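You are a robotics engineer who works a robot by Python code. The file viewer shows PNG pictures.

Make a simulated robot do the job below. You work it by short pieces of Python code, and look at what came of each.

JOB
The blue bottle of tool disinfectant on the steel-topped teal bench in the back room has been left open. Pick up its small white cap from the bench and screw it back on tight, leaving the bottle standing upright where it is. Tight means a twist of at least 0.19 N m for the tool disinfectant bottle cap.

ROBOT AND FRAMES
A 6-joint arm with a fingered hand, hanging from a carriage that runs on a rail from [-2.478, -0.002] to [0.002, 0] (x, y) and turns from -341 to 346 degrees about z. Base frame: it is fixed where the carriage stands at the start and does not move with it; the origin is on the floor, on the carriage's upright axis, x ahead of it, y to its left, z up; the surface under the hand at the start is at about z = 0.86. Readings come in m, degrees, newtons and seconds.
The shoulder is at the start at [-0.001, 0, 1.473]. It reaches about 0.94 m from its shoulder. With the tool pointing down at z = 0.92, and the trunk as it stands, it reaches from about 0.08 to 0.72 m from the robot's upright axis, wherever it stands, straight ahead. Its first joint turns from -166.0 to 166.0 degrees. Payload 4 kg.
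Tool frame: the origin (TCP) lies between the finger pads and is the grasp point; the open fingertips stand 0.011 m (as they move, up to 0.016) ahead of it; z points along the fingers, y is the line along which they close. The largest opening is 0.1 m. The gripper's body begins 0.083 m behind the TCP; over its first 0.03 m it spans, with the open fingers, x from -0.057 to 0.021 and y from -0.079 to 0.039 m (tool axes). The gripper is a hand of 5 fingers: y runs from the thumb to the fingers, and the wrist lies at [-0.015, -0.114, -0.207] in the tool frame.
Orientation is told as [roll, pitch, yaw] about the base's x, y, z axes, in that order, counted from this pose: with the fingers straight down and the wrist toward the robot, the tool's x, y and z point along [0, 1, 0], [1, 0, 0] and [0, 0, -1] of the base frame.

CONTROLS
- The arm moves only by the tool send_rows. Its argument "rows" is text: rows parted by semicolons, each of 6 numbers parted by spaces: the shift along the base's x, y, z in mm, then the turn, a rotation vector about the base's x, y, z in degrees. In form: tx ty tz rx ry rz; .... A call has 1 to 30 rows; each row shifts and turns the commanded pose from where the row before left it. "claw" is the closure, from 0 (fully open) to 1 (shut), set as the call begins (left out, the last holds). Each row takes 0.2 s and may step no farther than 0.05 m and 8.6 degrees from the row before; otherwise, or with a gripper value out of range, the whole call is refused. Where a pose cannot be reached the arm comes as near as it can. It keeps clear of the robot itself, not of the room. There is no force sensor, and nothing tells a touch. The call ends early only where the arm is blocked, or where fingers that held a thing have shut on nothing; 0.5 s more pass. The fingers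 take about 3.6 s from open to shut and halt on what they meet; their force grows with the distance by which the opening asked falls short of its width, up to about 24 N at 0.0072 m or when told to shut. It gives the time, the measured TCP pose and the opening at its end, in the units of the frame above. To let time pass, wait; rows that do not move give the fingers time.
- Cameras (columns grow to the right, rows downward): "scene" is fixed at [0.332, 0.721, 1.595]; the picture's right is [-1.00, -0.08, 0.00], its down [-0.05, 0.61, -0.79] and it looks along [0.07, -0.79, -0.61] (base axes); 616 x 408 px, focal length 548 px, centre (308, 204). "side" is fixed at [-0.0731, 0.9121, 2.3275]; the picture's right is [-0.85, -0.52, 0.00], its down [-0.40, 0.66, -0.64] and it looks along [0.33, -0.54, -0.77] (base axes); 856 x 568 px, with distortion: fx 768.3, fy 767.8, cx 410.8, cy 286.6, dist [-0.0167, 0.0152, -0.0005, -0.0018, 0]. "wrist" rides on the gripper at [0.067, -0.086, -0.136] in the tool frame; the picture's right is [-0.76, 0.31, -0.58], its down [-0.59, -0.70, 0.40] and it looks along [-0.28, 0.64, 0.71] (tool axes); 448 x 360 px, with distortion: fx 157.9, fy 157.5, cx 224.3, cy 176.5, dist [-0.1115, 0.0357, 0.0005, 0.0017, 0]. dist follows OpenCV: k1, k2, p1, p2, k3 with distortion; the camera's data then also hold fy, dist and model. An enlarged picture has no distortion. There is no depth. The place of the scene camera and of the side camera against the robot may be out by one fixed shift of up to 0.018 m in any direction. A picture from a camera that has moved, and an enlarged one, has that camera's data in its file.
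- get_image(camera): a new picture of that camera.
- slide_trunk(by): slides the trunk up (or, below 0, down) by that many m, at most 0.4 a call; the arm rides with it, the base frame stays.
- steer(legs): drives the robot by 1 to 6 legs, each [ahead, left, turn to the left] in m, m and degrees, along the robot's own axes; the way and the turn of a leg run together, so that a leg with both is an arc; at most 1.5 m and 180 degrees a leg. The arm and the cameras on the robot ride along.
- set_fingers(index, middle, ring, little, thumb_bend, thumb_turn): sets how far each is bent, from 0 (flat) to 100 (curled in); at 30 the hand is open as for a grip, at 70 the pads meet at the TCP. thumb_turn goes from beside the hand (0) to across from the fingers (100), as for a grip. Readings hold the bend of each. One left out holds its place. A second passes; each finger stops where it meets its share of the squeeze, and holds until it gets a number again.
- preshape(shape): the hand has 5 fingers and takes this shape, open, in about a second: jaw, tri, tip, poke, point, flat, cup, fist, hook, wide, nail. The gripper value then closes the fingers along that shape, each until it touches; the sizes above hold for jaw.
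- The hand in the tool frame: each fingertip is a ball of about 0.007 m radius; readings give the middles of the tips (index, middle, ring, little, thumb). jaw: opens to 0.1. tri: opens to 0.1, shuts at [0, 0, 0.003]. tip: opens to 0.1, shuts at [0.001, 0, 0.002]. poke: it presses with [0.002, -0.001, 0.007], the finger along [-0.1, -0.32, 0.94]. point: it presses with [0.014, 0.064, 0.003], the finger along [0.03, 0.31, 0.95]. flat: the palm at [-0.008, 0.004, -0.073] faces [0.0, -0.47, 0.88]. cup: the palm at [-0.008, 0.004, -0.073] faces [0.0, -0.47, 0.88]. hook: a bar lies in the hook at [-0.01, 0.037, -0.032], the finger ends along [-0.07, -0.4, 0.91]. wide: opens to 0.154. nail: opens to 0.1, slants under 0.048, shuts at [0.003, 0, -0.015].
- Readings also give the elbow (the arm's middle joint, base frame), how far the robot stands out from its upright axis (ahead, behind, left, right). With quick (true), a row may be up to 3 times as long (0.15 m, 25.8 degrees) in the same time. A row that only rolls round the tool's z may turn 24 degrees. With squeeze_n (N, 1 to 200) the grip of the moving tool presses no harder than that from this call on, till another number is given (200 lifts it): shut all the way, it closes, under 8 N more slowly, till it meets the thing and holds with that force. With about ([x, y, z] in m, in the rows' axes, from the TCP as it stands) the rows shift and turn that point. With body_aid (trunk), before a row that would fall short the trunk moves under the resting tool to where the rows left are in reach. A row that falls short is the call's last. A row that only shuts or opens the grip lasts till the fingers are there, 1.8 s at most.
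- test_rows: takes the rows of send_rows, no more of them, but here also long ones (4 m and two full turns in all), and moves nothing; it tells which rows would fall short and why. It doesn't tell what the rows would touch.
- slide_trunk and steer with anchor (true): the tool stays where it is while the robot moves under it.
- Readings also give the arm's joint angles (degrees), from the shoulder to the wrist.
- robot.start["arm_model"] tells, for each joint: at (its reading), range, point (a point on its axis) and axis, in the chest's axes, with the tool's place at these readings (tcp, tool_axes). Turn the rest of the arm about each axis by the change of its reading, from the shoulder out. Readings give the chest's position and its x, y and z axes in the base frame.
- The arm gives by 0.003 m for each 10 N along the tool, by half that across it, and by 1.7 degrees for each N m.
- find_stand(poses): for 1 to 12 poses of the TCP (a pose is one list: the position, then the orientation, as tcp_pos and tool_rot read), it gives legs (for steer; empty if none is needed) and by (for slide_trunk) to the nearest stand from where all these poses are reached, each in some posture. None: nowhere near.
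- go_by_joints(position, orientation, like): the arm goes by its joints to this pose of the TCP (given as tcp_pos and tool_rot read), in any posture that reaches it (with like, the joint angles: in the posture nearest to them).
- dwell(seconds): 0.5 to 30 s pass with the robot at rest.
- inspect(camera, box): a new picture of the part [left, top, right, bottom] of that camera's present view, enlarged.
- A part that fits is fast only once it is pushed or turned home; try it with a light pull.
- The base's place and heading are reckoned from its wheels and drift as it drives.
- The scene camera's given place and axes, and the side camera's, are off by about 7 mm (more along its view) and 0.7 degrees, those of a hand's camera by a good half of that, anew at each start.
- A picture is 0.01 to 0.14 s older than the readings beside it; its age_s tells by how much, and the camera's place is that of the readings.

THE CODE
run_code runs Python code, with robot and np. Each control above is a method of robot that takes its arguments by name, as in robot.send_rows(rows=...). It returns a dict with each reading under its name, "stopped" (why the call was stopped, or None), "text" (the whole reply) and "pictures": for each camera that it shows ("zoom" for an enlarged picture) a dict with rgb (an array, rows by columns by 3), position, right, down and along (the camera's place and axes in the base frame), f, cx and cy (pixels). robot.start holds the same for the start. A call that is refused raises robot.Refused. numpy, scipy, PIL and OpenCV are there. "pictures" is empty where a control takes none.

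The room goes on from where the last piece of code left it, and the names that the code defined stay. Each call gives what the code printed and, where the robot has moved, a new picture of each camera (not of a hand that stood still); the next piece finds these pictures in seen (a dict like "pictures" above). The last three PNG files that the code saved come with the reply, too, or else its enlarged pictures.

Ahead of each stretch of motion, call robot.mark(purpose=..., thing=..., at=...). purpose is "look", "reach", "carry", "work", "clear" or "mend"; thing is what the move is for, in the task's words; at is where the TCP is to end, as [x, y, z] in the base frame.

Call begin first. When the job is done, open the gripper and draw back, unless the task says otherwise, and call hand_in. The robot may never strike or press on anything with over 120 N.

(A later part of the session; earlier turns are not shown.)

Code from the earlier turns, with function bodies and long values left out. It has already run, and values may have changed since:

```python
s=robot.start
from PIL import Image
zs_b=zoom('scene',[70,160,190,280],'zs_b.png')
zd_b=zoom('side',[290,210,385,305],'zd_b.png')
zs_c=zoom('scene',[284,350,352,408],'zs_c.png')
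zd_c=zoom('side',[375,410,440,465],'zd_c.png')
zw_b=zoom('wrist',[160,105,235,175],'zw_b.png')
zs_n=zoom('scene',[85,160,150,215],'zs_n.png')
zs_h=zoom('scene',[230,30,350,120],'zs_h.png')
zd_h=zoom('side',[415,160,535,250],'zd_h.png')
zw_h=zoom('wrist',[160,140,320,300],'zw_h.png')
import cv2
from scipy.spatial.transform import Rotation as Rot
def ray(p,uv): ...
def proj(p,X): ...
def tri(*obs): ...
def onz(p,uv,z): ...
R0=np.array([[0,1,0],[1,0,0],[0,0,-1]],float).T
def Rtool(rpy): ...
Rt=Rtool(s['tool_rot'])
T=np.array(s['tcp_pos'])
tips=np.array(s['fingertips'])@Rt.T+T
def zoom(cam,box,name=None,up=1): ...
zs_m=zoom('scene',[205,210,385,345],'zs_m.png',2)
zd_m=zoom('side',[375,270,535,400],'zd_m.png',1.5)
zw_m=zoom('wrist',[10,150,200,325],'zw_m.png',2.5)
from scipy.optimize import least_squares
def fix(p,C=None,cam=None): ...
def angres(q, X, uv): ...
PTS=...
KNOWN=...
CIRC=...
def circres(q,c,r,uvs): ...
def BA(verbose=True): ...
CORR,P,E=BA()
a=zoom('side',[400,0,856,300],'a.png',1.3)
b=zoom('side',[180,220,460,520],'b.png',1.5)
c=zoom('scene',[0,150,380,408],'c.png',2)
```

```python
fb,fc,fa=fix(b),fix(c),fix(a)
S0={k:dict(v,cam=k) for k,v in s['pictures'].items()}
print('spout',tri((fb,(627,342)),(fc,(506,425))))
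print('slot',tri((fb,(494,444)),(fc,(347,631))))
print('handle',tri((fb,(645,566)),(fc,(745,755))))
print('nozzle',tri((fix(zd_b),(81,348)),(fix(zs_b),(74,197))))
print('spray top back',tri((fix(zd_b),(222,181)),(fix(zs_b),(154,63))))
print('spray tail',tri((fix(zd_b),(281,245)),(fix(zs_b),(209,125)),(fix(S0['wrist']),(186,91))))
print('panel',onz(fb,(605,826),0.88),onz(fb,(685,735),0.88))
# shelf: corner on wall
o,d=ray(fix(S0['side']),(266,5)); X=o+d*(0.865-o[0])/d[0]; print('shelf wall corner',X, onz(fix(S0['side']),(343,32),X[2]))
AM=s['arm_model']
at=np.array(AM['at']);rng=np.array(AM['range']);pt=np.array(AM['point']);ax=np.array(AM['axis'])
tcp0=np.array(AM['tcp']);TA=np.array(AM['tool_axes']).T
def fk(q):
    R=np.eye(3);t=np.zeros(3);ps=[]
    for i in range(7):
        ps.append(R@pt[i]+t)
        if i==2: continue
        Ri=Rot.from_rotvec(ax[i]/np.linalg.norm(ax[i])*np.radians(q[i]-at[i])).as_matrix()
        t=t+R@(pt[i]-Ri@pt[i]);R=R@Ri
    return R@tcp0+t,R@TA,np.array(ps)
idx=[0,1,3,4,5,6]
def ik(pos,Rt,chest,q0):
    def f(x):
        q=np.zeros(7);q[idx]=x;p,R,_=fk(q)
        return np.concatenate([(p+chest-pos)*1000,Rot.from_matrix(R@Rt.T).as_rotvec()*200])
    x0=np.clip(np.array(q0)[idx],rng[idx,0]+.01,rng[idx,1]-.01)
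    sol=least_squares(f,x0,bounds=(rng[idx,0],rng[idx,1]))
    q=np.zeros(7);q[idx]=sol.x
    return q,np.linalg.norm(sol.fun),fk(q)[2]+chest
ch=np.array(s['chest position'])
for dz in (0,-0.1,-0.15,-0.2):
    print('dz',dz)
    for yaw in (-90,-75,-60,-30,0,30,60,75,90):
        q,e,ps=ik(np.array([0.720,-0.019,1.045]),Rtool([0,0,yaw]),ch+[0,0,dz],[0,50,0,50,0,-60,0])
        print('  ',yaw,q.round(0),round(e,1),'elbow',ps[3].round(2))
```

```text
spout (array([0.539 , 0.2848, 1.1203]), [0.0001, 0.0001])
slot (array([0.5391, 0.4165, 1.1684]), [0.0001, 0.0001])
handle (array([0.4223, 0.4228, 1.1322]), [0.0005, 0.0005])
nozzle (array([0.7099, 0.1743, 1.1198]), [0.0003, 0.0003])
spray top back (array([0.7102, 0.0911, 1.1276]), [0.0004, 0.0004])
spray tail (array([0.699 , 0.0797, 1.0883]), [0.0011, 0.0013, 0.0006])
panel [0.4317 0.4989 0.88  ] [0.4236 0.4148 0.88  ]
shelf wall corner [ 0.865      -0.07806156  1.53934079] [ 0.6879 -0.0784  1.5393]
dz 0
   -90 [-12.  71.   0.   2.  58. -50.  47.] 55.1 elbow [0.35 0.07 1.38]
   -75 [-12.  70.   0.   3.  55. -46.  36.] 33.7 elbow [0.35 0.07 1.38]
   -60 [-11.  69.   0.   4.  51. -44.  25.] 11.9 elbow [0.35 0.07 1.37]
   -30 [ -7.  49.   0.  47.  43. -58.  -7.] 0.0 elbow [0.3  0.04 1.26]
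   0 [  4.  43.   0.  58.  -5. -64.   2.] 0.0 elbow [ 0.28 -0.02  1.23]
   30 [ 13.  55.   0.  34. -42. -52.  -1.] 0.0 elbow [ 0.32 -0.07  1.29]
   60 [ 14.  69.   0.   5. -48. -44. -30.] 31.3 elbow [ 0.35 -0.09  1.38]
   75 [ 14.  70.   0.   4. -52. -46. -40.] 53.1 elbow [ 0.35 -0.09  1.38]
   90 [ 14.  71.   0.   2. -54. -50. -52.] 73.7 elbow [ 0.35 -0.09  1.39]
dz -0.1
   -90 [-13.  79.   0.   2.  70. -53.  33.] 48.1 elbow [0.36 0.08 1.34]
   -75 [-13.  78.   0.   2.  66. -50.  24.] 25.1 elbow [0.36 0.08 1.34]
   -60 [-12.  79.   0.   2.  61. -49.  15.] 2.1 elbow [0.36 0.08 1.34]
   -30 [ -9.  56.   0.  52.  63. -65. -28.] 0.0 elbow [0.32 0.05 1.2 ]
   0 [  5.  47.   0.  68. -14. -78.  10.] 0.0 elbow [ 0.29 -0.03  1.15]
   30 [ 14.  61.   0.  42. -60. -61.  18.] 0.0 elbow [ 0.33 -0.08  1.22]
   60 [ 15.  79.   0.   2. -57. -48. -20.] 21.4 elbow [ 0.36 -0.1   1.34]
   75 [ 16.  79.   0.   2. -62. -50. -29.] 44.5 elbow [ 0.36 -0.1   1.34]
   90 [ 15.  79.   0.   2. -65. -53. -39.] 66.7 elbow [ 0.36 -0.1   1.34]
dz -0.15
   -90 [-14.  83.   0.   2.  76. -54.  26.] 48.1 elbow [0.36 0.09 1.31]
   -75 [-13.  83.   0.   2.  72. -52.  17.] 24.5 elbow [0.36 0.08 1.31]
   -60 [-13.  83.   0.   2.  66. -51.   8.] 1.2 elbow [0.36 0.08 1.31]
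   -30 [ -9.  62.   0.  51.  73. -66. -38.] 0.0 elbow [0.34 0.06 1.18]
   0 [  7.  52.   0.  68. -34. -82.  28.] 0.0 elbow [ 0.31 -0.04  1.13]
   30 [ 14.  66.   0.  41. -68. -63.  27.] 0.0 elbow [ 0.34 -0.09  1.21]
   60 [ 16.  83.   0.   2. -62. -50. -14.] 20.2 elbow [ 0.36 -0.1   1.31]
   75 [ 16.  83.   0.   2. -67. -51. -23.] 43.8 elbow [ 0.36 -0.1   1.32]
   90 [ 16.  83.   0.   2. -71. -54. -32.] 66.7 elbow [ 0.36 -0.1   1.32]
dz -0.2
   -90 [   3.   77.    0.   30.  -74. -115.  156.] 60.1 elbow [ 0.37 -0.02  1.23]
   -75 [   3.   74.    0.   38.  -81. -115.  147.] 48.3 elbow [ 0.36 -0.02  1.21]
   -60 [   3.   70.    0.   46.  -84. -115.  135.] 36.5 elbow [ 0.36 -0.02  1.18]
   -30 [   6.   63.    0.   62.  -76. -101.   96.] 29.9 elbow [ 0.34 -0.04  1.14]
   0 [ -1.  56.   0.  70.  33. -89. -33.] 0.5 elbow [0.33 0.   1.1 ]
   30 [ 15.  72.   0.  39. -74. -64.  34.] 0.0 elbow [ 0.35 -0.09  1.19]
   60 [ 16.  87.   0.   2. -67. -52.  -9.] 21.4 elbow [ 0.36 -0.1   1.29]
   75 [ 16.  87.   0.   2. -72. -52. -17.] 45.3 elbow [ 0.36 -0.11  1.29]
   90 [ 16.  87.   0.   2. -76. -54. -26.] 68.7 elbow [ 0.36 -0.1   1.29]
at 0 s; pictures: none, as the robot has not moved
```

```python
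for dz in (0,-0.08):
    print('dz',dz)
    for pos,yaw in [((.351,.257,.88),36),((.351,.257,.88),25),((.351,.257,.92),36),((.351,.257,1.0),36),((.37,.24,1.04),33),((.46,.175,1.06),21),((.6,.07,1.1),20),((.72,-.019,1.10),40),((.72,-.019,1.047),40),((.72,-.019,1.047),0),((.72,-.019,1.047),-20),((.72,-.019,1.047),-52)]:
        q,e,ps=ik(np.array(pos),Rtool([0,0,yaw]),ch+[0,0,dz],[-np.degrees(np.arctan2(pos[1],pos[0])),30,0,80,0,-60,0])
        print('  ',pos,yaw,q.round(0),round(e,1),'elbow',ps[3].round(2),'j5',ps[4].round(2))
def rows_from(poses,start):
    # poses: list of (pos,R); start: (pos,R)
    out=[];p0,Ra=start
    for p,R in poses:
        d=(np.array(p)-p0)*1000;rv=Rot.from_matrix(R@Ra.T).as_rotvec(degrees=True)
        out.append(' '.join('%.3f'%v for v in (*d,*rv)));p0,Ra=np.array(p),R
    return '; '.join(out)
def bez(ctrl,n,ease=True):
    from math import comb
    c=np.array(ctrl,float);k=len(c)-1
    u=np.linspace(0,1,400);B=np.stack([comb(k,i)*u**i*(1-u)**(k-i) for i in range(k+1)],1)@c
    L=np.concatenate([[0],np.cumsum(np.linalg.norm(np.diff(B[:,:3],axis=0),axis=1))]);L/=L[-1]
    t=np.arange(1,n+1)/n
    if ease: t=0.5-0.5*np.cos(np.pi*t)
    return np.stack([np.interp(t,L,B[:,j]) for j in range(c.shape[1])],1)
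path=bez([[.4297,-.0763,1.1794,0],[.43,.08,1.15,10],[.351,.257,1.13,36],[.351,.257,1.0,36]],14)
q=np.array(s['joint angles'])
for w in path:
    q,e,ps=ik(w[:3],Rtool([0,0,w[3]]),ch,q);print(w.round(3),q.round(0),round(e,1))
rows=rows_from([(w[:3],Rtool([0,0,w[3]])) for w in path],(T,Rtool([0,0,0])))
print(robot.test_rows(rows=rows)['text'])
```

```text
dz 0
   (0.351, 0.257, 0.88) 36 [-33.  -7.   0. 101.  -4. -57.   0.] 0.0 elbow [-0.01 -0.    1.1 ] j5 [0.2  0.13 1.08]
   (0.351, 0.257, 0.88) 25 [-42.  -6.   0. 101.  19. -57.  -2.] 0.0 elbow [-0.  -0.   1.1] j5 [0.18 0.16 1.08]
   (0.351, 0.257, 0.92) 36 [-32.  -7.   0. 108.  -5. -64.   2.] 0.0 elbow [-0.01 -0.    1.1 ] j5 [0.21 0.13 1.11]
   (0.351, 0.257, 1.0) 36 [-28.  -3.   0. 119. -24. -78.  17.] 0.0 elbow [0.01 0.01 1.1 ] j5 [0.23 0.12 1.18]
   (0.37, 0.24, 1.04) 33 [-36.   0.   0. 123.  23. -86. -21.] 0.0 elbow [0.03 0.02 1.1 ] j5 [0.22 0.15 1.21]
   (0.46, 0.175, 1.06) 21 [-22.   9.   0. 116.  17. -88. -16.] 0.0 elbow [0.08 0.03 1.11] j5 [0.29 0.12 1.22]
   (0.6, 0.07, 1.1) 20 [  7.  37.   0.  85. -84. -74.  62.] 0.0 elbow [ 0.25 -0.03  1.2 ] j5 [ 0.48 -0.06  1.3 ]
   (0.72, -0.019, 1.1) 40 [ 15.  65.   0.  23. -53. -52.  -2.] 0.0 elbow [ 0.34 -0.09  1.35] j5 [ 0.58 -0.15  1.31]
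   (0.72, -0.019, 1.047) 40 [ 14.  68.   0.   7. -41. -43. -17.] 1.8 elbow [ 0.35 -0.08  1.37] j5 [ 0.57 -0.14  1.27]
   (0.72, -0.019, 1.047) 0 [  4.  43.   0.  59.  -5. -64.   2.] 0.0 elbow [ 0.28 -0.02  1.23] j5 [ 0.53 -0.04  1.24]
   (0.72, -0.019, 1.047) -20 [ -5.  45.   0.  54.  32. -61.  -8.] 0.0 elbow [0.29 0.02 1.24] j5 [0.54 0.04 1.24]
   (0.72, -0.019, 1.047) -52 [-11.  69.   0.   5.  48. -44.  20.] 0.2 elbow [0.35 0.07 1.37] j5 [0.58 0.11 1.27]
dz -0.08
   (0.351, 0.257, 0.88) 36 [-32.  -6.   0. 114.  -8. -71.   4.] 0.0 elbow [-0.   -0.    1.02] j5 [0.21 0.13 1.06]
   (0.351, 0.257, 0.88) 25 [-46.  -4.   0. 113.  39. -70. -20.] 0.0 elbow [0.01 0.01 1.02] j5 [0.18 0.19 1.07]
   (0.351, 0.257, 0.92) 36 [-28.  -3.   0. 119. -24. -78.  17.] 0.0 elbow [0.01 0.01 1.02] j5 [0.23 0.12 1.1 ]
   (0.351, 0.257, 1.0) 36 [-35.   2.   0. 129.   7. -93.  -7.] 0.0 elbow [0.04 0.03 1.02] j5 [0.21 0.15 1.16]
   (0.37, 0.24, 1.04) 33 [ -32.    7.    0.  131.    5. -101.   -6.] 0.0 elbow [0.07 0.04 1.03] j5 [0.23 0.14 1.19]
   (0.46, 0.175, 1.06) 21 [ -20.   16.    0.  123.    4. -102.   -6.] 0.0 elbow [0.13 0.04 1.05] j5 [0.31 0.11 1.21]
   (0.6, 0.07, 1.1) 20 [  -8.   37.    0.   98.   42. -101.  -51.] 0.0 elbow [0.25 0.03 1.12] j5 [0.45 0.06 1.27]
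   (0.72, -0.019, 1.1) 40 [ 15.  71.   0.  27. -65. -57.  12.] 0.0 elbow [ 0.35 -0.1   1.31] j5 [ 0.59 -0.16  1.3 ]
   (0.72, -0.019, 1.047) 40 [ 15.  67.   0.  26. -57. -54.   3.] 0.0 elbow [ 0.34 -0.09  1.28] j5 [ 0.58 -0.16  1.25]
   (0.72, -0.019, 1.047) 0 [  4.  46.   0.  67. -11. -76.   7.] 0.0 elbow [ 0.29 -0.02  1.16] j5 [ 0.53 -0.04  1.22]
   (0.72, -0.019, 1.047) -20 [ -6.  51.   0.  59.  49. -69. -25.] 0.0 elbow [0.31 0.03 1.19] j5 [0.55 0.06 1.24]
   (0.72, -0.019, 1.047) -52 [-12.  67.   0.  25.  66. -54.  -3.] 0.0 elbow [0.35 0.07 1.28] j5 [0.59 0.13 1.25]
[ 0.43  -0.071  1.178  0.336] [  11.   15.    0.  135.   17. -114.  -25.] 0.0
[ 0.429 -0.056  1.176  1.388] [   9.   14.    0.  135.   16. -114.  -23.] 0.0
[ 0.428 -0.031  1.171  3.251] [   6.   13.    0.  136.   14. -113.  -20.] 0.0
[4.240e-01 1.000e-03 1.165e+00 6.006e+00] [   1.   11.    0.  137.   12. -111.  -17.] 0.0
[0.418 0.04  1.158 9.646] [  -4.    9.    0.  137.   10. -110.  -14.] 0.0
[ 0.409  0.082  1.148 14.048] [ -10.    8.    0.  137.    8. -108.  -11.] 0.0
[ 0.397  0.126  1.136 18.964] [ -16.    6.    0.  136.    7. -105.   -9.] 0.0
[ 0.385  0.167  1.12  24.03 ] [ -22.    4.    0.  135.    6. -102.   -7.] 0.0
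[ 0.372  0.204  1.098 28.754] [-28.   2.   0. 132.   6. -97.  -7.] 0.0
[ 0.361  0.232  1.072 32.521] [-32.   0.   0. 129.   8. -92.  -8.] 0.0
[ 0.355  0.249  1.045 34.821] [-36.  -1.   0. 125.  16. -87. -15.] 0.0
[ 0.352  0.255  1.021 35.766] [-47.   7.   0. 119.  84. -83. -75.] 0.9
[ 0.351  0.257  1.005 35.985] [-26.  -2.   0. 120. -32. -79.  24.] 0.0
[ 0.351  0.257  1.    36.   ] [-28.  -3.   0. 119. -24. -78.  17.] 0.0
would fall short: row 12, 13 (row 12: the arm can't take that pose from this posture; short by 0.006 m and 0.0 degrees; another posture of the arm reaches the last pose; with body_aid the robot looks for a place from which the rows are in reach)
fingertips at the last pose, as now bent (base frame): [[0.393, 0.295, 1.0], [0.404, 0.282, 0.996], [0.414, 0.268, 1.0], [0.42, 0.254, 1.021], [0.305, 0.223, 0.997]]
at 0 s; pictures: scene, wrist, side
```

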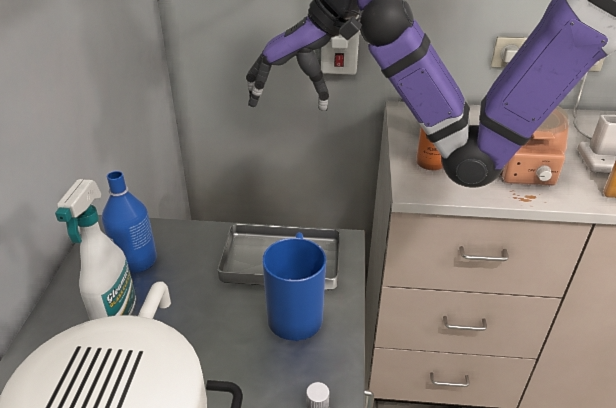

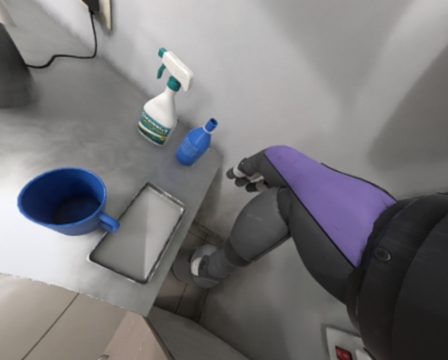

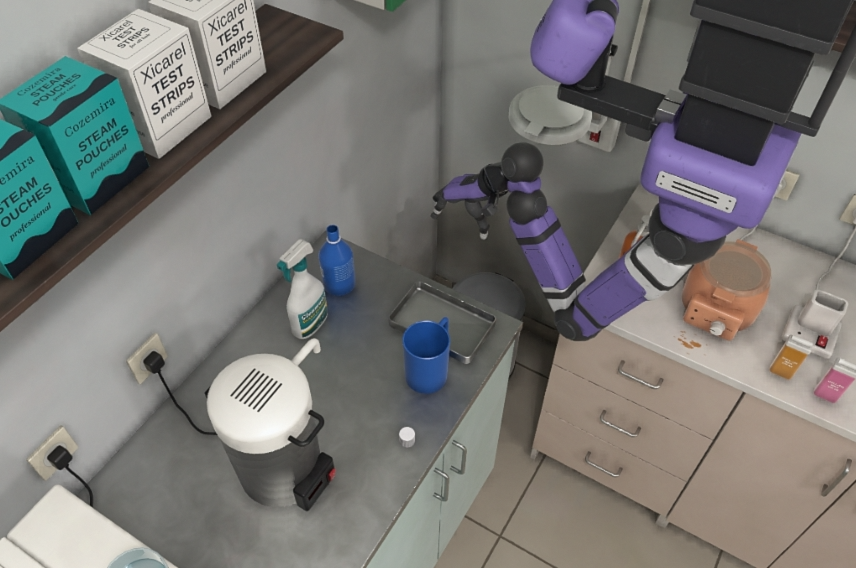

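```python
np.set_printoptions(suppress=True,linewidth=160)
def ik_j5(pos,j5,chest,q0):
    def f(x):
        q=np.array([x[0],x[1],0,x[2],j5,x[3],x[4]]);p,R,_=fk(q)
        return np.concatenate([(p+chest-pos)*1000,R[:2,2]*200])
    x=least_squares(f,np.array(q0)[[0,1,3,5,6]]).x
    q=np.array([x[0],x[1],0,x[2],j5,x[3],x[4]]);R=fk(q)[1]
    return q,Rot.from_matrix(R@R0.T).as_euler('xyz',degrees=True)[2]
n=18
path=bez([[.4297,-.0763,1.1794],[.42,.10,1.15],[.351,.257,1.16],[.351,.257,1.04],[.351,.257,0.925]],n)
q=np.array(s['joint angles']);poses=[]
L=np.cumsum(np.linalg.norm(np.diff(np.vstack([T,path]),axis=0),axis=1))
for w,l in zip(path,L):
    j5=17.46*max(0,1-l/0.30)
    q,yaw=ik_j5(w,j5,ch,q);print(w.round(3),q.round(0),round(yaw,2));poses.append((w,Rtool([0,0,yaw])))
rows=rows_from(poses,(T,Rtool([0,0,0])))
print(np.diff(L).max())
print(robot.test_rows(rows=rows)['text'])
```

```text
[ 0.429 -0.073  1.179] [  11.   15.    0.  135.   17. -114.  -25.] 0.37
[ 0.429 -0.061  1.177] [  10.   14.    0.  135.   17. -114.  -24.] 1.24
[ 0.427 -0.043  1.174] [   7.   13.    0.  136.   16. -113.  -22.] 2.72
[ 0.424 -0.019  1.171] [   4.   12.    0.  137.   14. -113.  -20.] 4.8
[0.42  0.011 1.167] [   0.   11.    0.  137.   12. -112.  -17.] 7.49
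[0.414 0.046 1.162] [  -5.   10.    0.  138.   10. -111.  -14.] 10.74
[0.405 0.084 1.156] [ -10.    8.    0.  138.    8. -110.  -11.] 14.43
[0.395 0.124 1.147] [ -16.    7.    0.  138.    5. -107.   -7.] 18.41
[0.384 0.163 1.133] [ -21.    5.    0.  136.    3. -104.   -4.] 22.48
[0.372 0.199 1.112] [ -26.    3.    0.  134.    0. -100.   -1.] 26.34
[0.363 0.227 1.083] [-30.   1.   0. 130.   0. -94.   0.] 30.11
[0.356 0.244 1.048] [-32.  -2.   0. 126.   0. -87.   0.] 32.49
[0.353 0.253 1.014] [-34.  -4.   0. 121.   0. -81.   0.] 33.63
[0.352 0.256 0.983] [-34.  -5.   0. 117.   0. -75.   0.] 34.08
[0.351 0.257 0.958] [-34.  -6.   0. 114.   0. -71.   0.] 34.22
[0.351 0.257 0.94 ] [-34.  -6.   0. 111.   0. -68.   0.] 34.25
[0.351 0.257 0.929] [-34.  -7.   0. 109.   0. -66.   0.] 34.25
[0.351 0.257 0.925] [-34.  -7.   0. 109.   0. -65.   0.] 34.25
0.04324850426797297
every row is in reach
fingertips at the last pose, as now bent (base frame): [[0.394, 0.293, 0.925], [0.405, 0.28, 0.921], [0.415, 0.266, 0.925], [0.42, 0.252, 0.946], [0.304, 0.225, 0.922]]
at 0 s; pictures: scene, wrist, side
```

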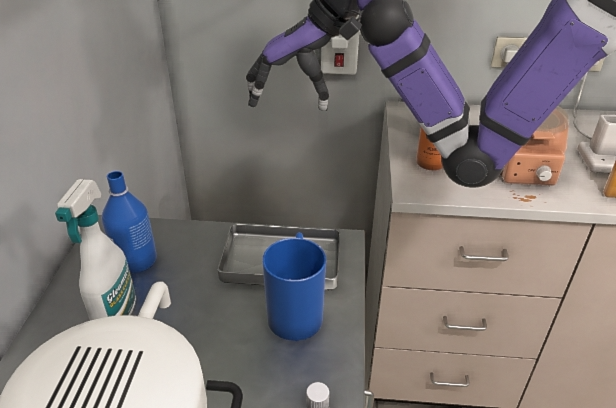

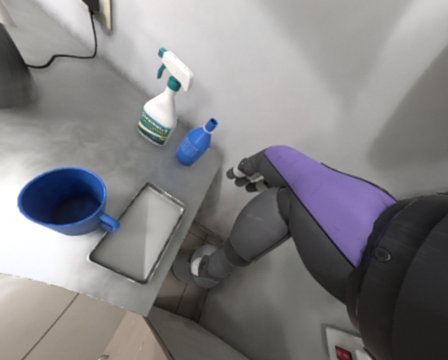

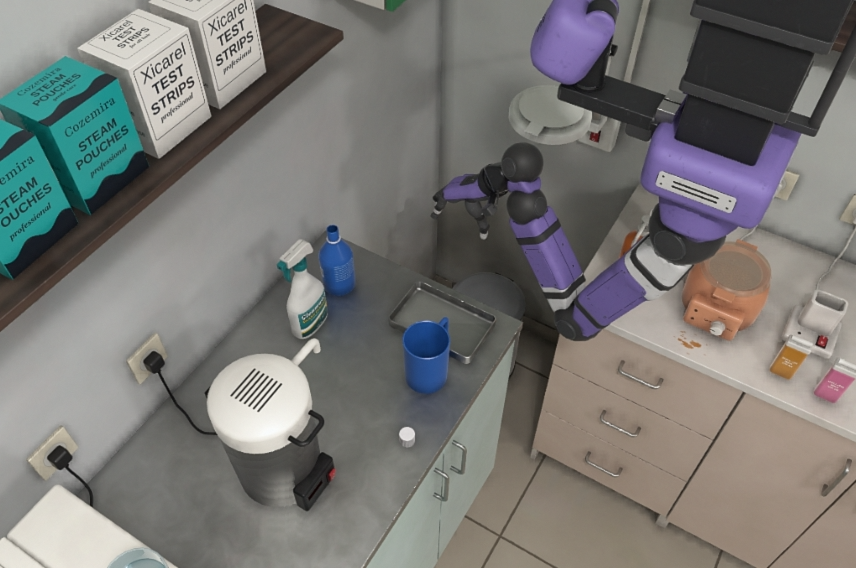

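```python
robot.mark(purpose='reach',thing='small white cap',at=[0.351,0.257,0.881])
r=robot.preshape(shape='tri');print(r['text'])
r=robot.send_rows(rows=rows,claw=0.4);print(r['text'])
CMD=[np.array(poses[-1][0]),poses[-1][1]]
```

```text
t: 0.9
tcp_pos: [0.4296, -0.0762, 1.1794]
tool_rot: [-0.1, 0.0, 0.0]
opening: 0.1002
shape: tri
bend: [31.0, 30.0, 91.0, 92.0, 29.0, 98.0]
fingertips: [[0.0082, 0.0556, -0.0004], [-0.0086, 0.0577, 0.0042], [-0.0242, -0.0167, -0.0349], [-0.0351, -0.0139, -0.0425], [0.0003, -0.0579, 0.003]]
joint angles: [11.9, 15.2, 0.0, 134.6, 17.4, -114.4, -25.5]
elbow: [0.1272, -0.0278, 1.1242]
trunk travel left (down, up): [-0.426, 0.174]
robot x, y, heading: [-0.001, 0.0035, 0.1]
stands out: [0.502, 0.094, 0.094, 0.142]
chest position: [-0.0016, -0.0012, 1.4734]
chest axes: [[1.0, 0.0, 0.0], [0.0, 1.0, 0.0], [0.0, 0.0, 1.0]]
t: 4.9
tcp_pos: [0.3503, 0.2594, 0.9253]
tool_rot: [-0.2, 0.0, 34.2]
opening: 0.0602
shape: tri
bend: [46.0, 46.0, 94.0, 96.0, 46.0, 100.0]
fingertips: [[0.0087, 0.0374, 0.0044], [-0.0092, 0.0371, 0.0044], [-0.0229, -0.0173, -0.0412], [-0.0338, -0.0157, -0.0483], [0.0, -0.0381, 0.0033]]
joint angles: [-34.8, -6.8, 0.0, 108.8, 1.0, -65.0, -0.6]
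elbow: [-0.0051, -0.0028, 1.0991]
joints allow a turn about the tool's z of: [0.0, 0.0]
trunk travel left (down, up): [-0.426, 0.174]
robot x, y, heading: [-0.001, 0.0035, 0.1]
stands out: [0.416, 0.099, 0.301, 0.099]
chest position: [-0.0016, -0.0012, 1.4734]
chest axes: [[1.0, 0.0, 0.0], [0.0, 1.0, 0.0], [0.0, 0.0, 1.0]]
at 5 s; pictures: scene, wrist, side
```

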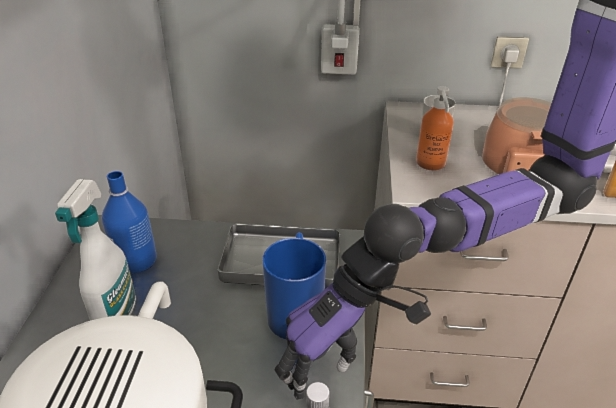

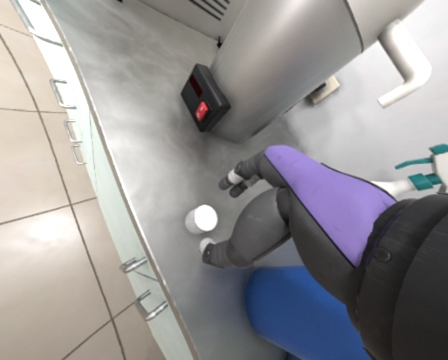

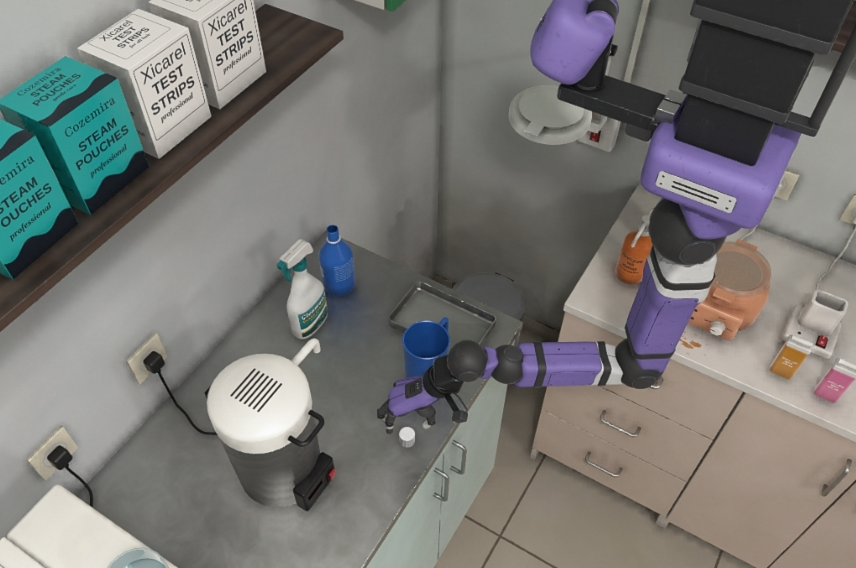

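```python
r1=r
T1=np.array(r['tcp_pos']);R1=Rtool(r['tool_rot']);tips1=np.array(r['fingertips'])@R1.T+T1
def overlay(p,name,pts=(),circs=()):
    q=fix(p);im=p['rgb'].copy()
    for X in pts:
        u=proj(q,X)[0];cv2.drawMarker(im,(int(round(u[0])),int(round(u[1]))),(255,0,0),cv2.MARKER_CROSS,9,1)
    for c_,rr in circs:
        t=np.linspace(0,2*np.pi,49)[:-1]
        for u in proj(q,np.array(c_)+rr*np.stack([np.cos(t),np.sin(t),0*t],1)): cv2.circle(im,(int(round(u[0])),int(round(u[1]))),1,(0,255,0),-1)
    Image.fromarray(im).save(name)
z1s=zoom('scene',[262,335,372,408],up=1.5)
z1d=zoom('side',[365,395,450,452])
z1w=zoom('wrist',[165,165,275,275],up=2)
for p,nm in ((z1s,'a.png'),(z1d,'b.png'),(z1w,'c.png')):
    overlay(p,nm,tips1[[0,1,4]],[(P['cap'],0.0163),([*P['cap'][:2],0.86],0.0163)])
print(z1w['position'],T1+R1@np.array([0.067,-0.086,-0.136]))
print(S0['wrist']['position'],T+Rt@np.array([0.067,-0.086,-0.136]))
```

```text
[0.2418 0.2668 1.0593] [0.24124488 0.26686753 1.0610653 ]
[ 0.3437 -0.0091  1.3135] [ 0.3437     -0.00906274  1.31528286]
at 5 s; pictures: a.png, b.png, c.png
```

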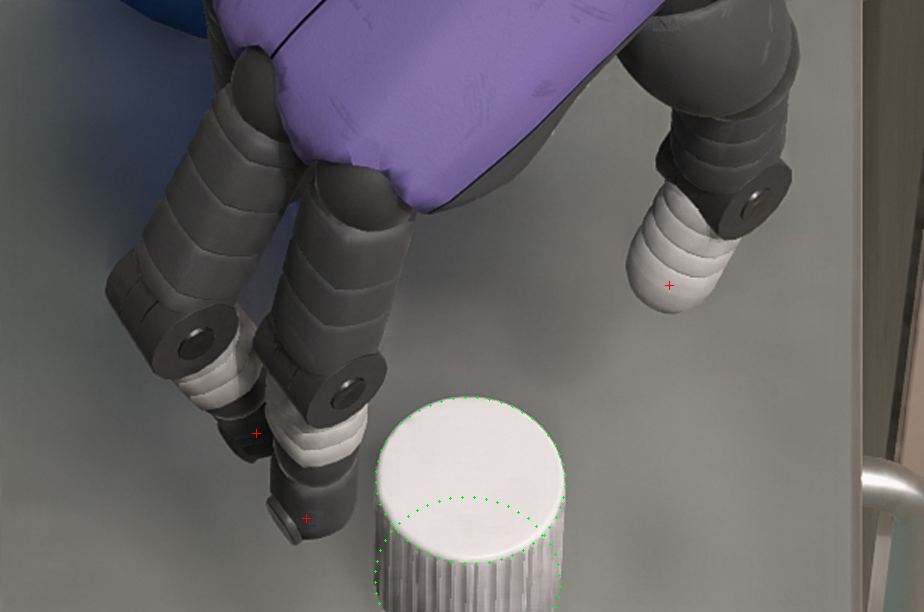

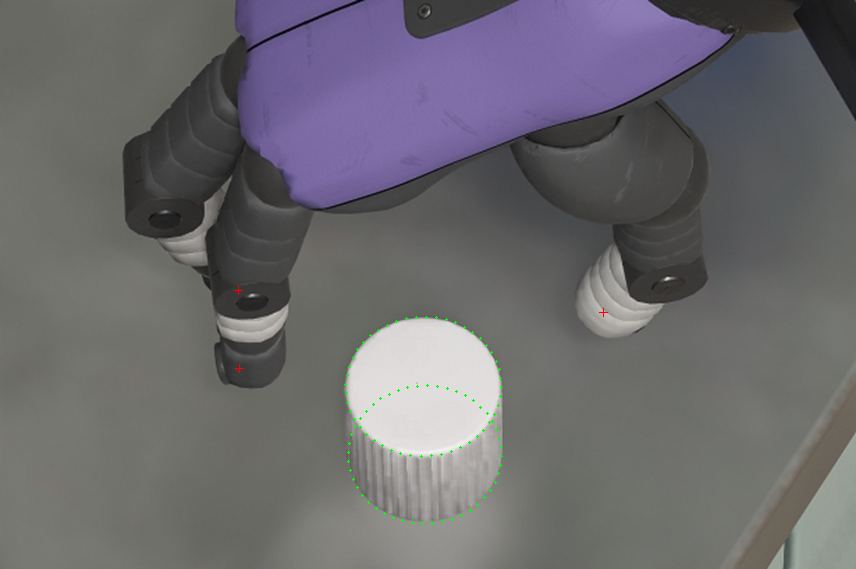

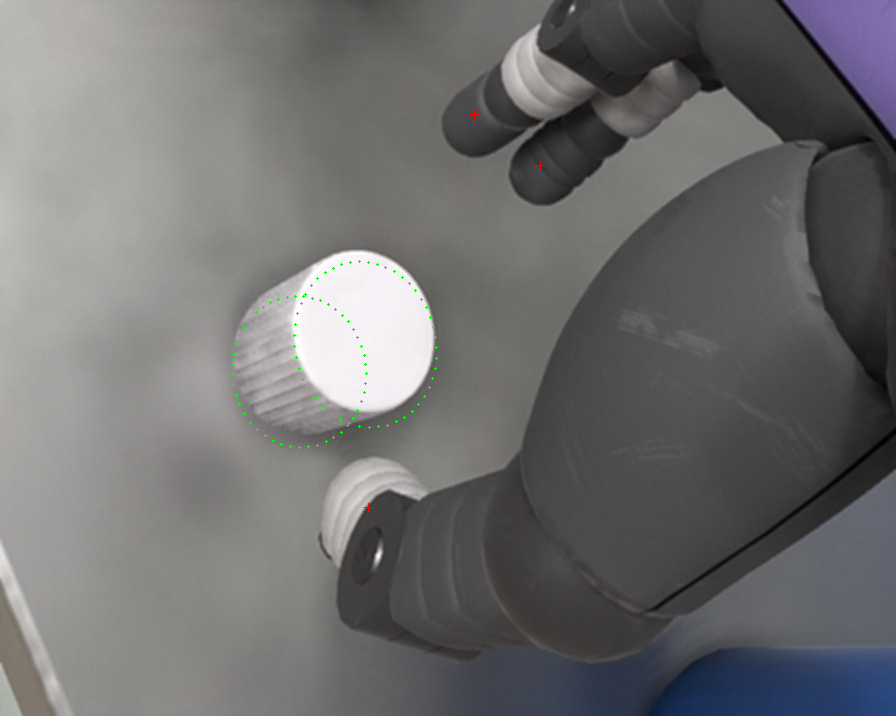

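```python
for p in (zw_b,zw_h,zw_m): p['pose']=0
z1w['pose']=1
KNOWN=[k[:4]+(0,) for k in KNOWN]
KNOWN+=[(z1s,(671,270),tips1[4],0.8,1),(z1d,(612,303),tips1[4],0.6,1),(z1s,(313,500),tips1[0],0.8,1),(z1d,(251,358),tips1[0],0.6,1),(z1w,(474,124),tips1[0],0.8,1),(z1w,(542,173),tips1[1],0.8,1),(z1w,(376,514),tips1[4],1.0,1)]
PTS['thj1']=[(z1s,(755,204)),(z1d,(668,284)),(z1w,(369,552))]
PTS['inj1']=[(z1s,(346,393)),(z1d,(252,302)),(z1w,(565,12))]
PTS['cap'].append((z1w,(364,331)))
CIRC['capt'].append((z1w,[(293,322),(435,338),(358,250),(370,412)]))
CIRC['capb'].append((z1w,[(234,355),(300,434),(255,411)]))
def BA(npose,verbose=True):
    names=list(PTS)
    x0=np.concatenate([np.zeros(21)]+[tri(*PTS[n])[0] for n in names]+[[0.86,0.39,0.11,0.98,0.045,0.043,0.037,0.017]]+[np.zeros(3*npose)])
    def unpack(x):
        C={'scene':x[:6],'side':x[6:12],'wrist':x[12:18],'shift':x[18:21]}
        P={n:x[21+3*i:24+3*i] for i,n in enumerate(names)}
        k=21+3*len(names)
        return C,P,x[k:k+8],x[k+8:].reshape(-1,3)
    def res(x,rep=False):
        C,P,e,O=unpack(x);zb,mx,my,mz,mr,mbr,br,cr=e
        r=[C['scene'][:3]/[.005,.005,.008],C['side'][:3]/[.005,.005,.008],C['wrist'][:3]/[.003,.003,.004],C['scene'][3:]/.009,C['side'][3:]/.009,C['wrist'][3:]/.005,C['shift']/.008,O.ravel()/.001]
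        cache={}
        def F(p):
            if id(p) not in cache:
                q=fix(p,C)
                if p['cam']=='wrist': q['position']=q['position']+O[p['pose']]
                cache[id(p)]=q
            return cache[id(p)]
        for n in names:
            for p,uv in PTS[n]:
                a=angres(F(p),P[n],uv); r.append(a/(0.6 if n in('tA','tB','tC','tD') else 0.3))
                if rep and abs(a).max()>.3: print(n,p['cam'],a.round(2))
        for p,uv,X,sg,k in KNOWN:
            a=angres(F(p),X+O[k],uv);r.append(a/sg)
            if rep: print('known',k,p['cam'],a.round(2))
        cs={'mug':([mx,my,mz],mr),'mugb':([mx,my,zb],mbr),'botb':([*P['neck'][:2],zb+0.002],br),'capt':(P['cap'],cr),'capb':([*P['cap'][:2],zb],cr)}
        for n,l in CIRC.items():
            for p,uvs in l:
                a=circres(F(p),np.array(cs[n][0]),cs[n][1],uvs);r.append(a/0.4)
                if rep and abs(a).max()>.3: print(n,p['cam'],a.round(2))
        r.append(np.array([(P['bf'][2]-zb)/.001,(P['bb'][2]-zb)/.001,(zb-.86)/.005]))
        return np.concatenate(r)
    sol=least_squares(res,x0,x_scale=0.01,loss='soft_l1',f_scale=2)
    if verbose: res(sol.x,True)
    sd=np.sqrt(np.diag(np.linalg.inv(sol.jac.T@sol.jac)))
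    C,P,e,O=unpack(sol.x);_,Ps,es,_=unpack(sd)
    for k in C: print(k,C[k].round(4))
    for n in ('neck','cap'): print(n,P[n].round(4),Ps[n].round(4))
    print('zb,mx,my,mz,mr,mbr,br,cr',e.round(4),es.round(4),'cost',sol.cost,'O',O.round(4))
    return C,P,e,O
CORR,P,E,O=BA(2)
print('cap rel hand',(P['cap']-O[1]-T1).round(4), (R1.T@(P['cap']-O[1]-T1)).round(4))
```

```text
tA side [-0.31  0.19]
tB wrist [ 0.33 -0.24]
tC scene [-0.31  0.02]
tC side [0.71 0.02]
tD scene [ 0.54 -0.34]
tD side [-0.25  0.64]
tD wrist [ 0.33 -0.25]
known 0 scene [-0.12  0.2 ]
known 0 side [-0.06 -0.14]
known 0 scene [ 0.11 -0.05]
known 0 side [ 0.33 -0.13]
known 0 wrist [0.01 1.02]
known 1 scene [ 0.14 -0.24]
known 1 side [ 0.1 -0.2]
known 1 scene [-0.1  -0.11]
known 1 side [-0.09 -0.08]
known 1 wrist [ 0.25 -0.53]
known 1 wrist [-0.17 -0.29]
known 1 wrist [-0.51 -0.56]
mugb scene [ 0.08 -0.02  0.37]
capt wrist [-0.09  0.3   0.17 -0.21]
scene [-0.0003  0.006  -0.0011  0.0072  0.0054 -0.0037]
side [ 0.0012 -0.0027 -0.0018 -0.0026 -0.0059  0.0053]
wrist [ 0.0025 -0.006  -0.0029  0.0046  0.0003  0.0069]
shift [-0.0004  0.004  -0.0043]
neck [ 0.7212 -0.0175  1.0592] [0.0016 0.0016 0.0014]
cap [0.3515 0.2602 0.8898] [0.001  0.001  0.0013]
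zb,mx,my,mz,mr,mbr,br,cr [0.8608 0.4012 0.1    1.0003 0.0498 0.047  0.0376 0.0163] [0.0014 0.0009 0.0011 0.0013 0.0002 0.0005 0.0012 0.0002] cost 15.564524139624917 O [[ 0.0001  0.0003 -0.    ]
 [-0.0001 -0.0004  0.0001]]
cap rel hand [ 0.0013  0.0011 -0.0356] [0.0003 0.0017 0.0356]
at 5 s; pictures: none, as the robot has not moved
```

```python
def ease(n): t=np.arange(1,n+1)/n; return 0.5-0.5*np.cos(np.pi*t)
def go(poses,**kw):
    global CMD
    r=robot.send_rows(rows=rows_from(poses,CMD),**kw)
    CMD=[np.array(poses[-1][0]),poses[-1][1]]
    print('stopped',r['stopped'],'| t',r['t'],'tcp',r['tcp_pos'],'rot',r['tool_rot'],'open',r['opening'],'| cmd',CMD[0].round(4),Rot.from_matrix(CMD[1]@R0.T).as_euler('xyz',degrees=True).round(2))
    print('   tips',[r['fingertips'][i] for i in (0,1,4)],'q',r['joint angles'],'chest z',r['chest position'][2])
    return r
def shift(d,n,**kw):
    return go([(CMD[0]+np.array(d)*e,CMD[1]) for e in ease(n)],**kw)
r=shift([0.0009,0.0009,-0.044],5)
r=shift([0,0,0],1,claw=1.0);print(r['text'])
```

```text
stopped None | t 6.3 tcp [0.3508, 0.2588, 0.8818] rot [-0.2, -0.1, 34.2] open 0.0602 | cmd [0.3519 0.2579 0.881 ] [ 0.    0.   34.25]
   tips [[0.0087, 0.0374, 0.0044], [-0.0092, 0.0371, 0.0044], [0.0, -0.0381, 0.0033]] q [-34.6, -6.8, 0.0, 101.2, 0.6, -57.4, -0.3] chest z 1.4734
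stopped None | t 8.6 tcp [0.3505, 0.2585, 0.8816] rot [-0.2, 0.0, 34.2] open 0.0198 | cmd [0.3519 0.2579 0.881 ] [ 0.    0.   34.25]
   tips [[0.009, 0.0148, 0.0041], [-0.008, 0.0151, 0.0037], [0.0004, -0.0239, 0.0025]] q [-34.6, -6.9, 0.0, 101.3, 0.6, -57.4, -0.3] chest z 1.4734
t: 8.6
tcp_pos: [0.3505, 0.2585, 0.8816]
tool_rot: [-0.2, 0.0, 34.2]
opening: 0.0198
shape: tri
bend: [64.0, 64.0, 98.0, 100.0, 57.0, 100.0]
fingertips: [[0.009, 0.0148, 0.0041], [-0.008, 0.0151, 0.0037], [-0.0229, -0.0188, -0.0483], [-0.0322, -0.0177, -0.0557], [0.0004, -0.0239, 0.0025]]
joint angles: [-34.6, -6.9, 0.0, 101.3, 0.6, -57.4, -0.3]
elbow: [-0.0051, -0.0028, 1.0991]
joints allow a turn about the tool's z of: [50.0, -60.0]
trunk travel left (down, up): [-0.426, 0.174]
robot x, y, heading: [-0.001, 0.0035, 0.1]
stands out: [0.406, 0.099, 0.299, 0.099]
chest position: [-0.0016, -0.0012, 1.4734]
chest axes: [[1.0, 0.0, 0.0], [0.0, 1.0, 0.0], [0.0, 0.0, 1.0]]
at 9 s; pictures: scene, wrist, side
```

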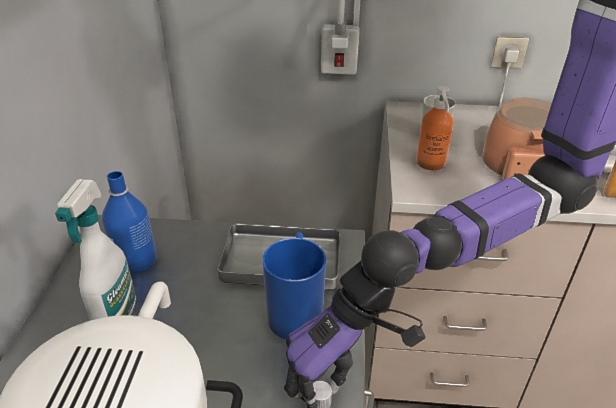

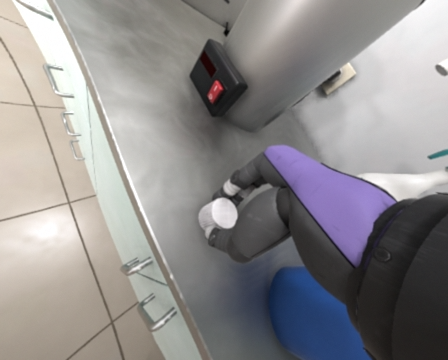

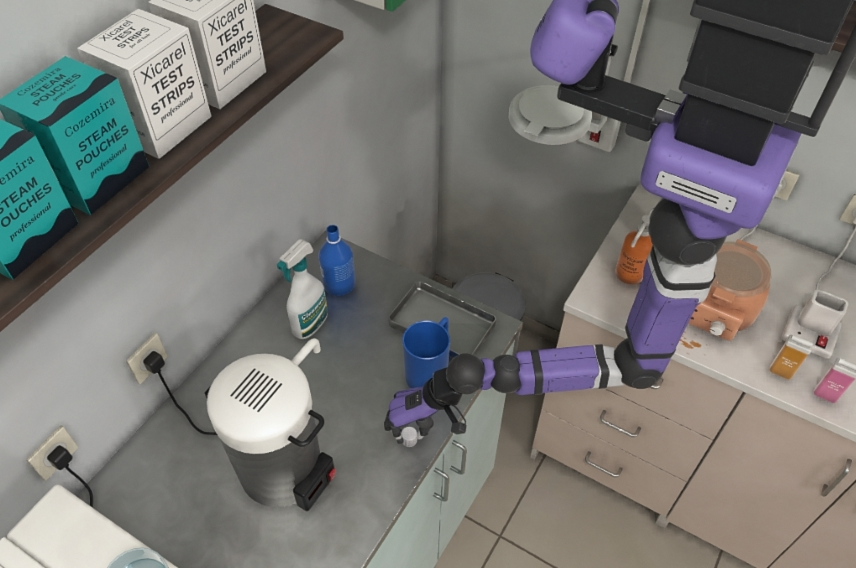

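```python
r2=r
T2=np.array(r['tcp_pos']);R2=Rtool(r['tool_rot']);tips2=np.array(r['fingertips'])@R2.T+T2
z2s=zoom('scene',[272,350,362,408],up=1.5)
z2d=zoom('side',[370,405,445,455])
z2w=zoom('wrist',[180,175,265,260],up=2)
for p,nm in ((z2s,'a.png'),(z2d,'b.png'),(z2w,'c.png')):
    overlay(p,nm,tips2[[0,1,4]],[(P['cap'],0.0163),([*P['cap'][:2],0.8608],0.0163)])
```

```text
at 9 s; pictures: a.png, b.png, c.png
```

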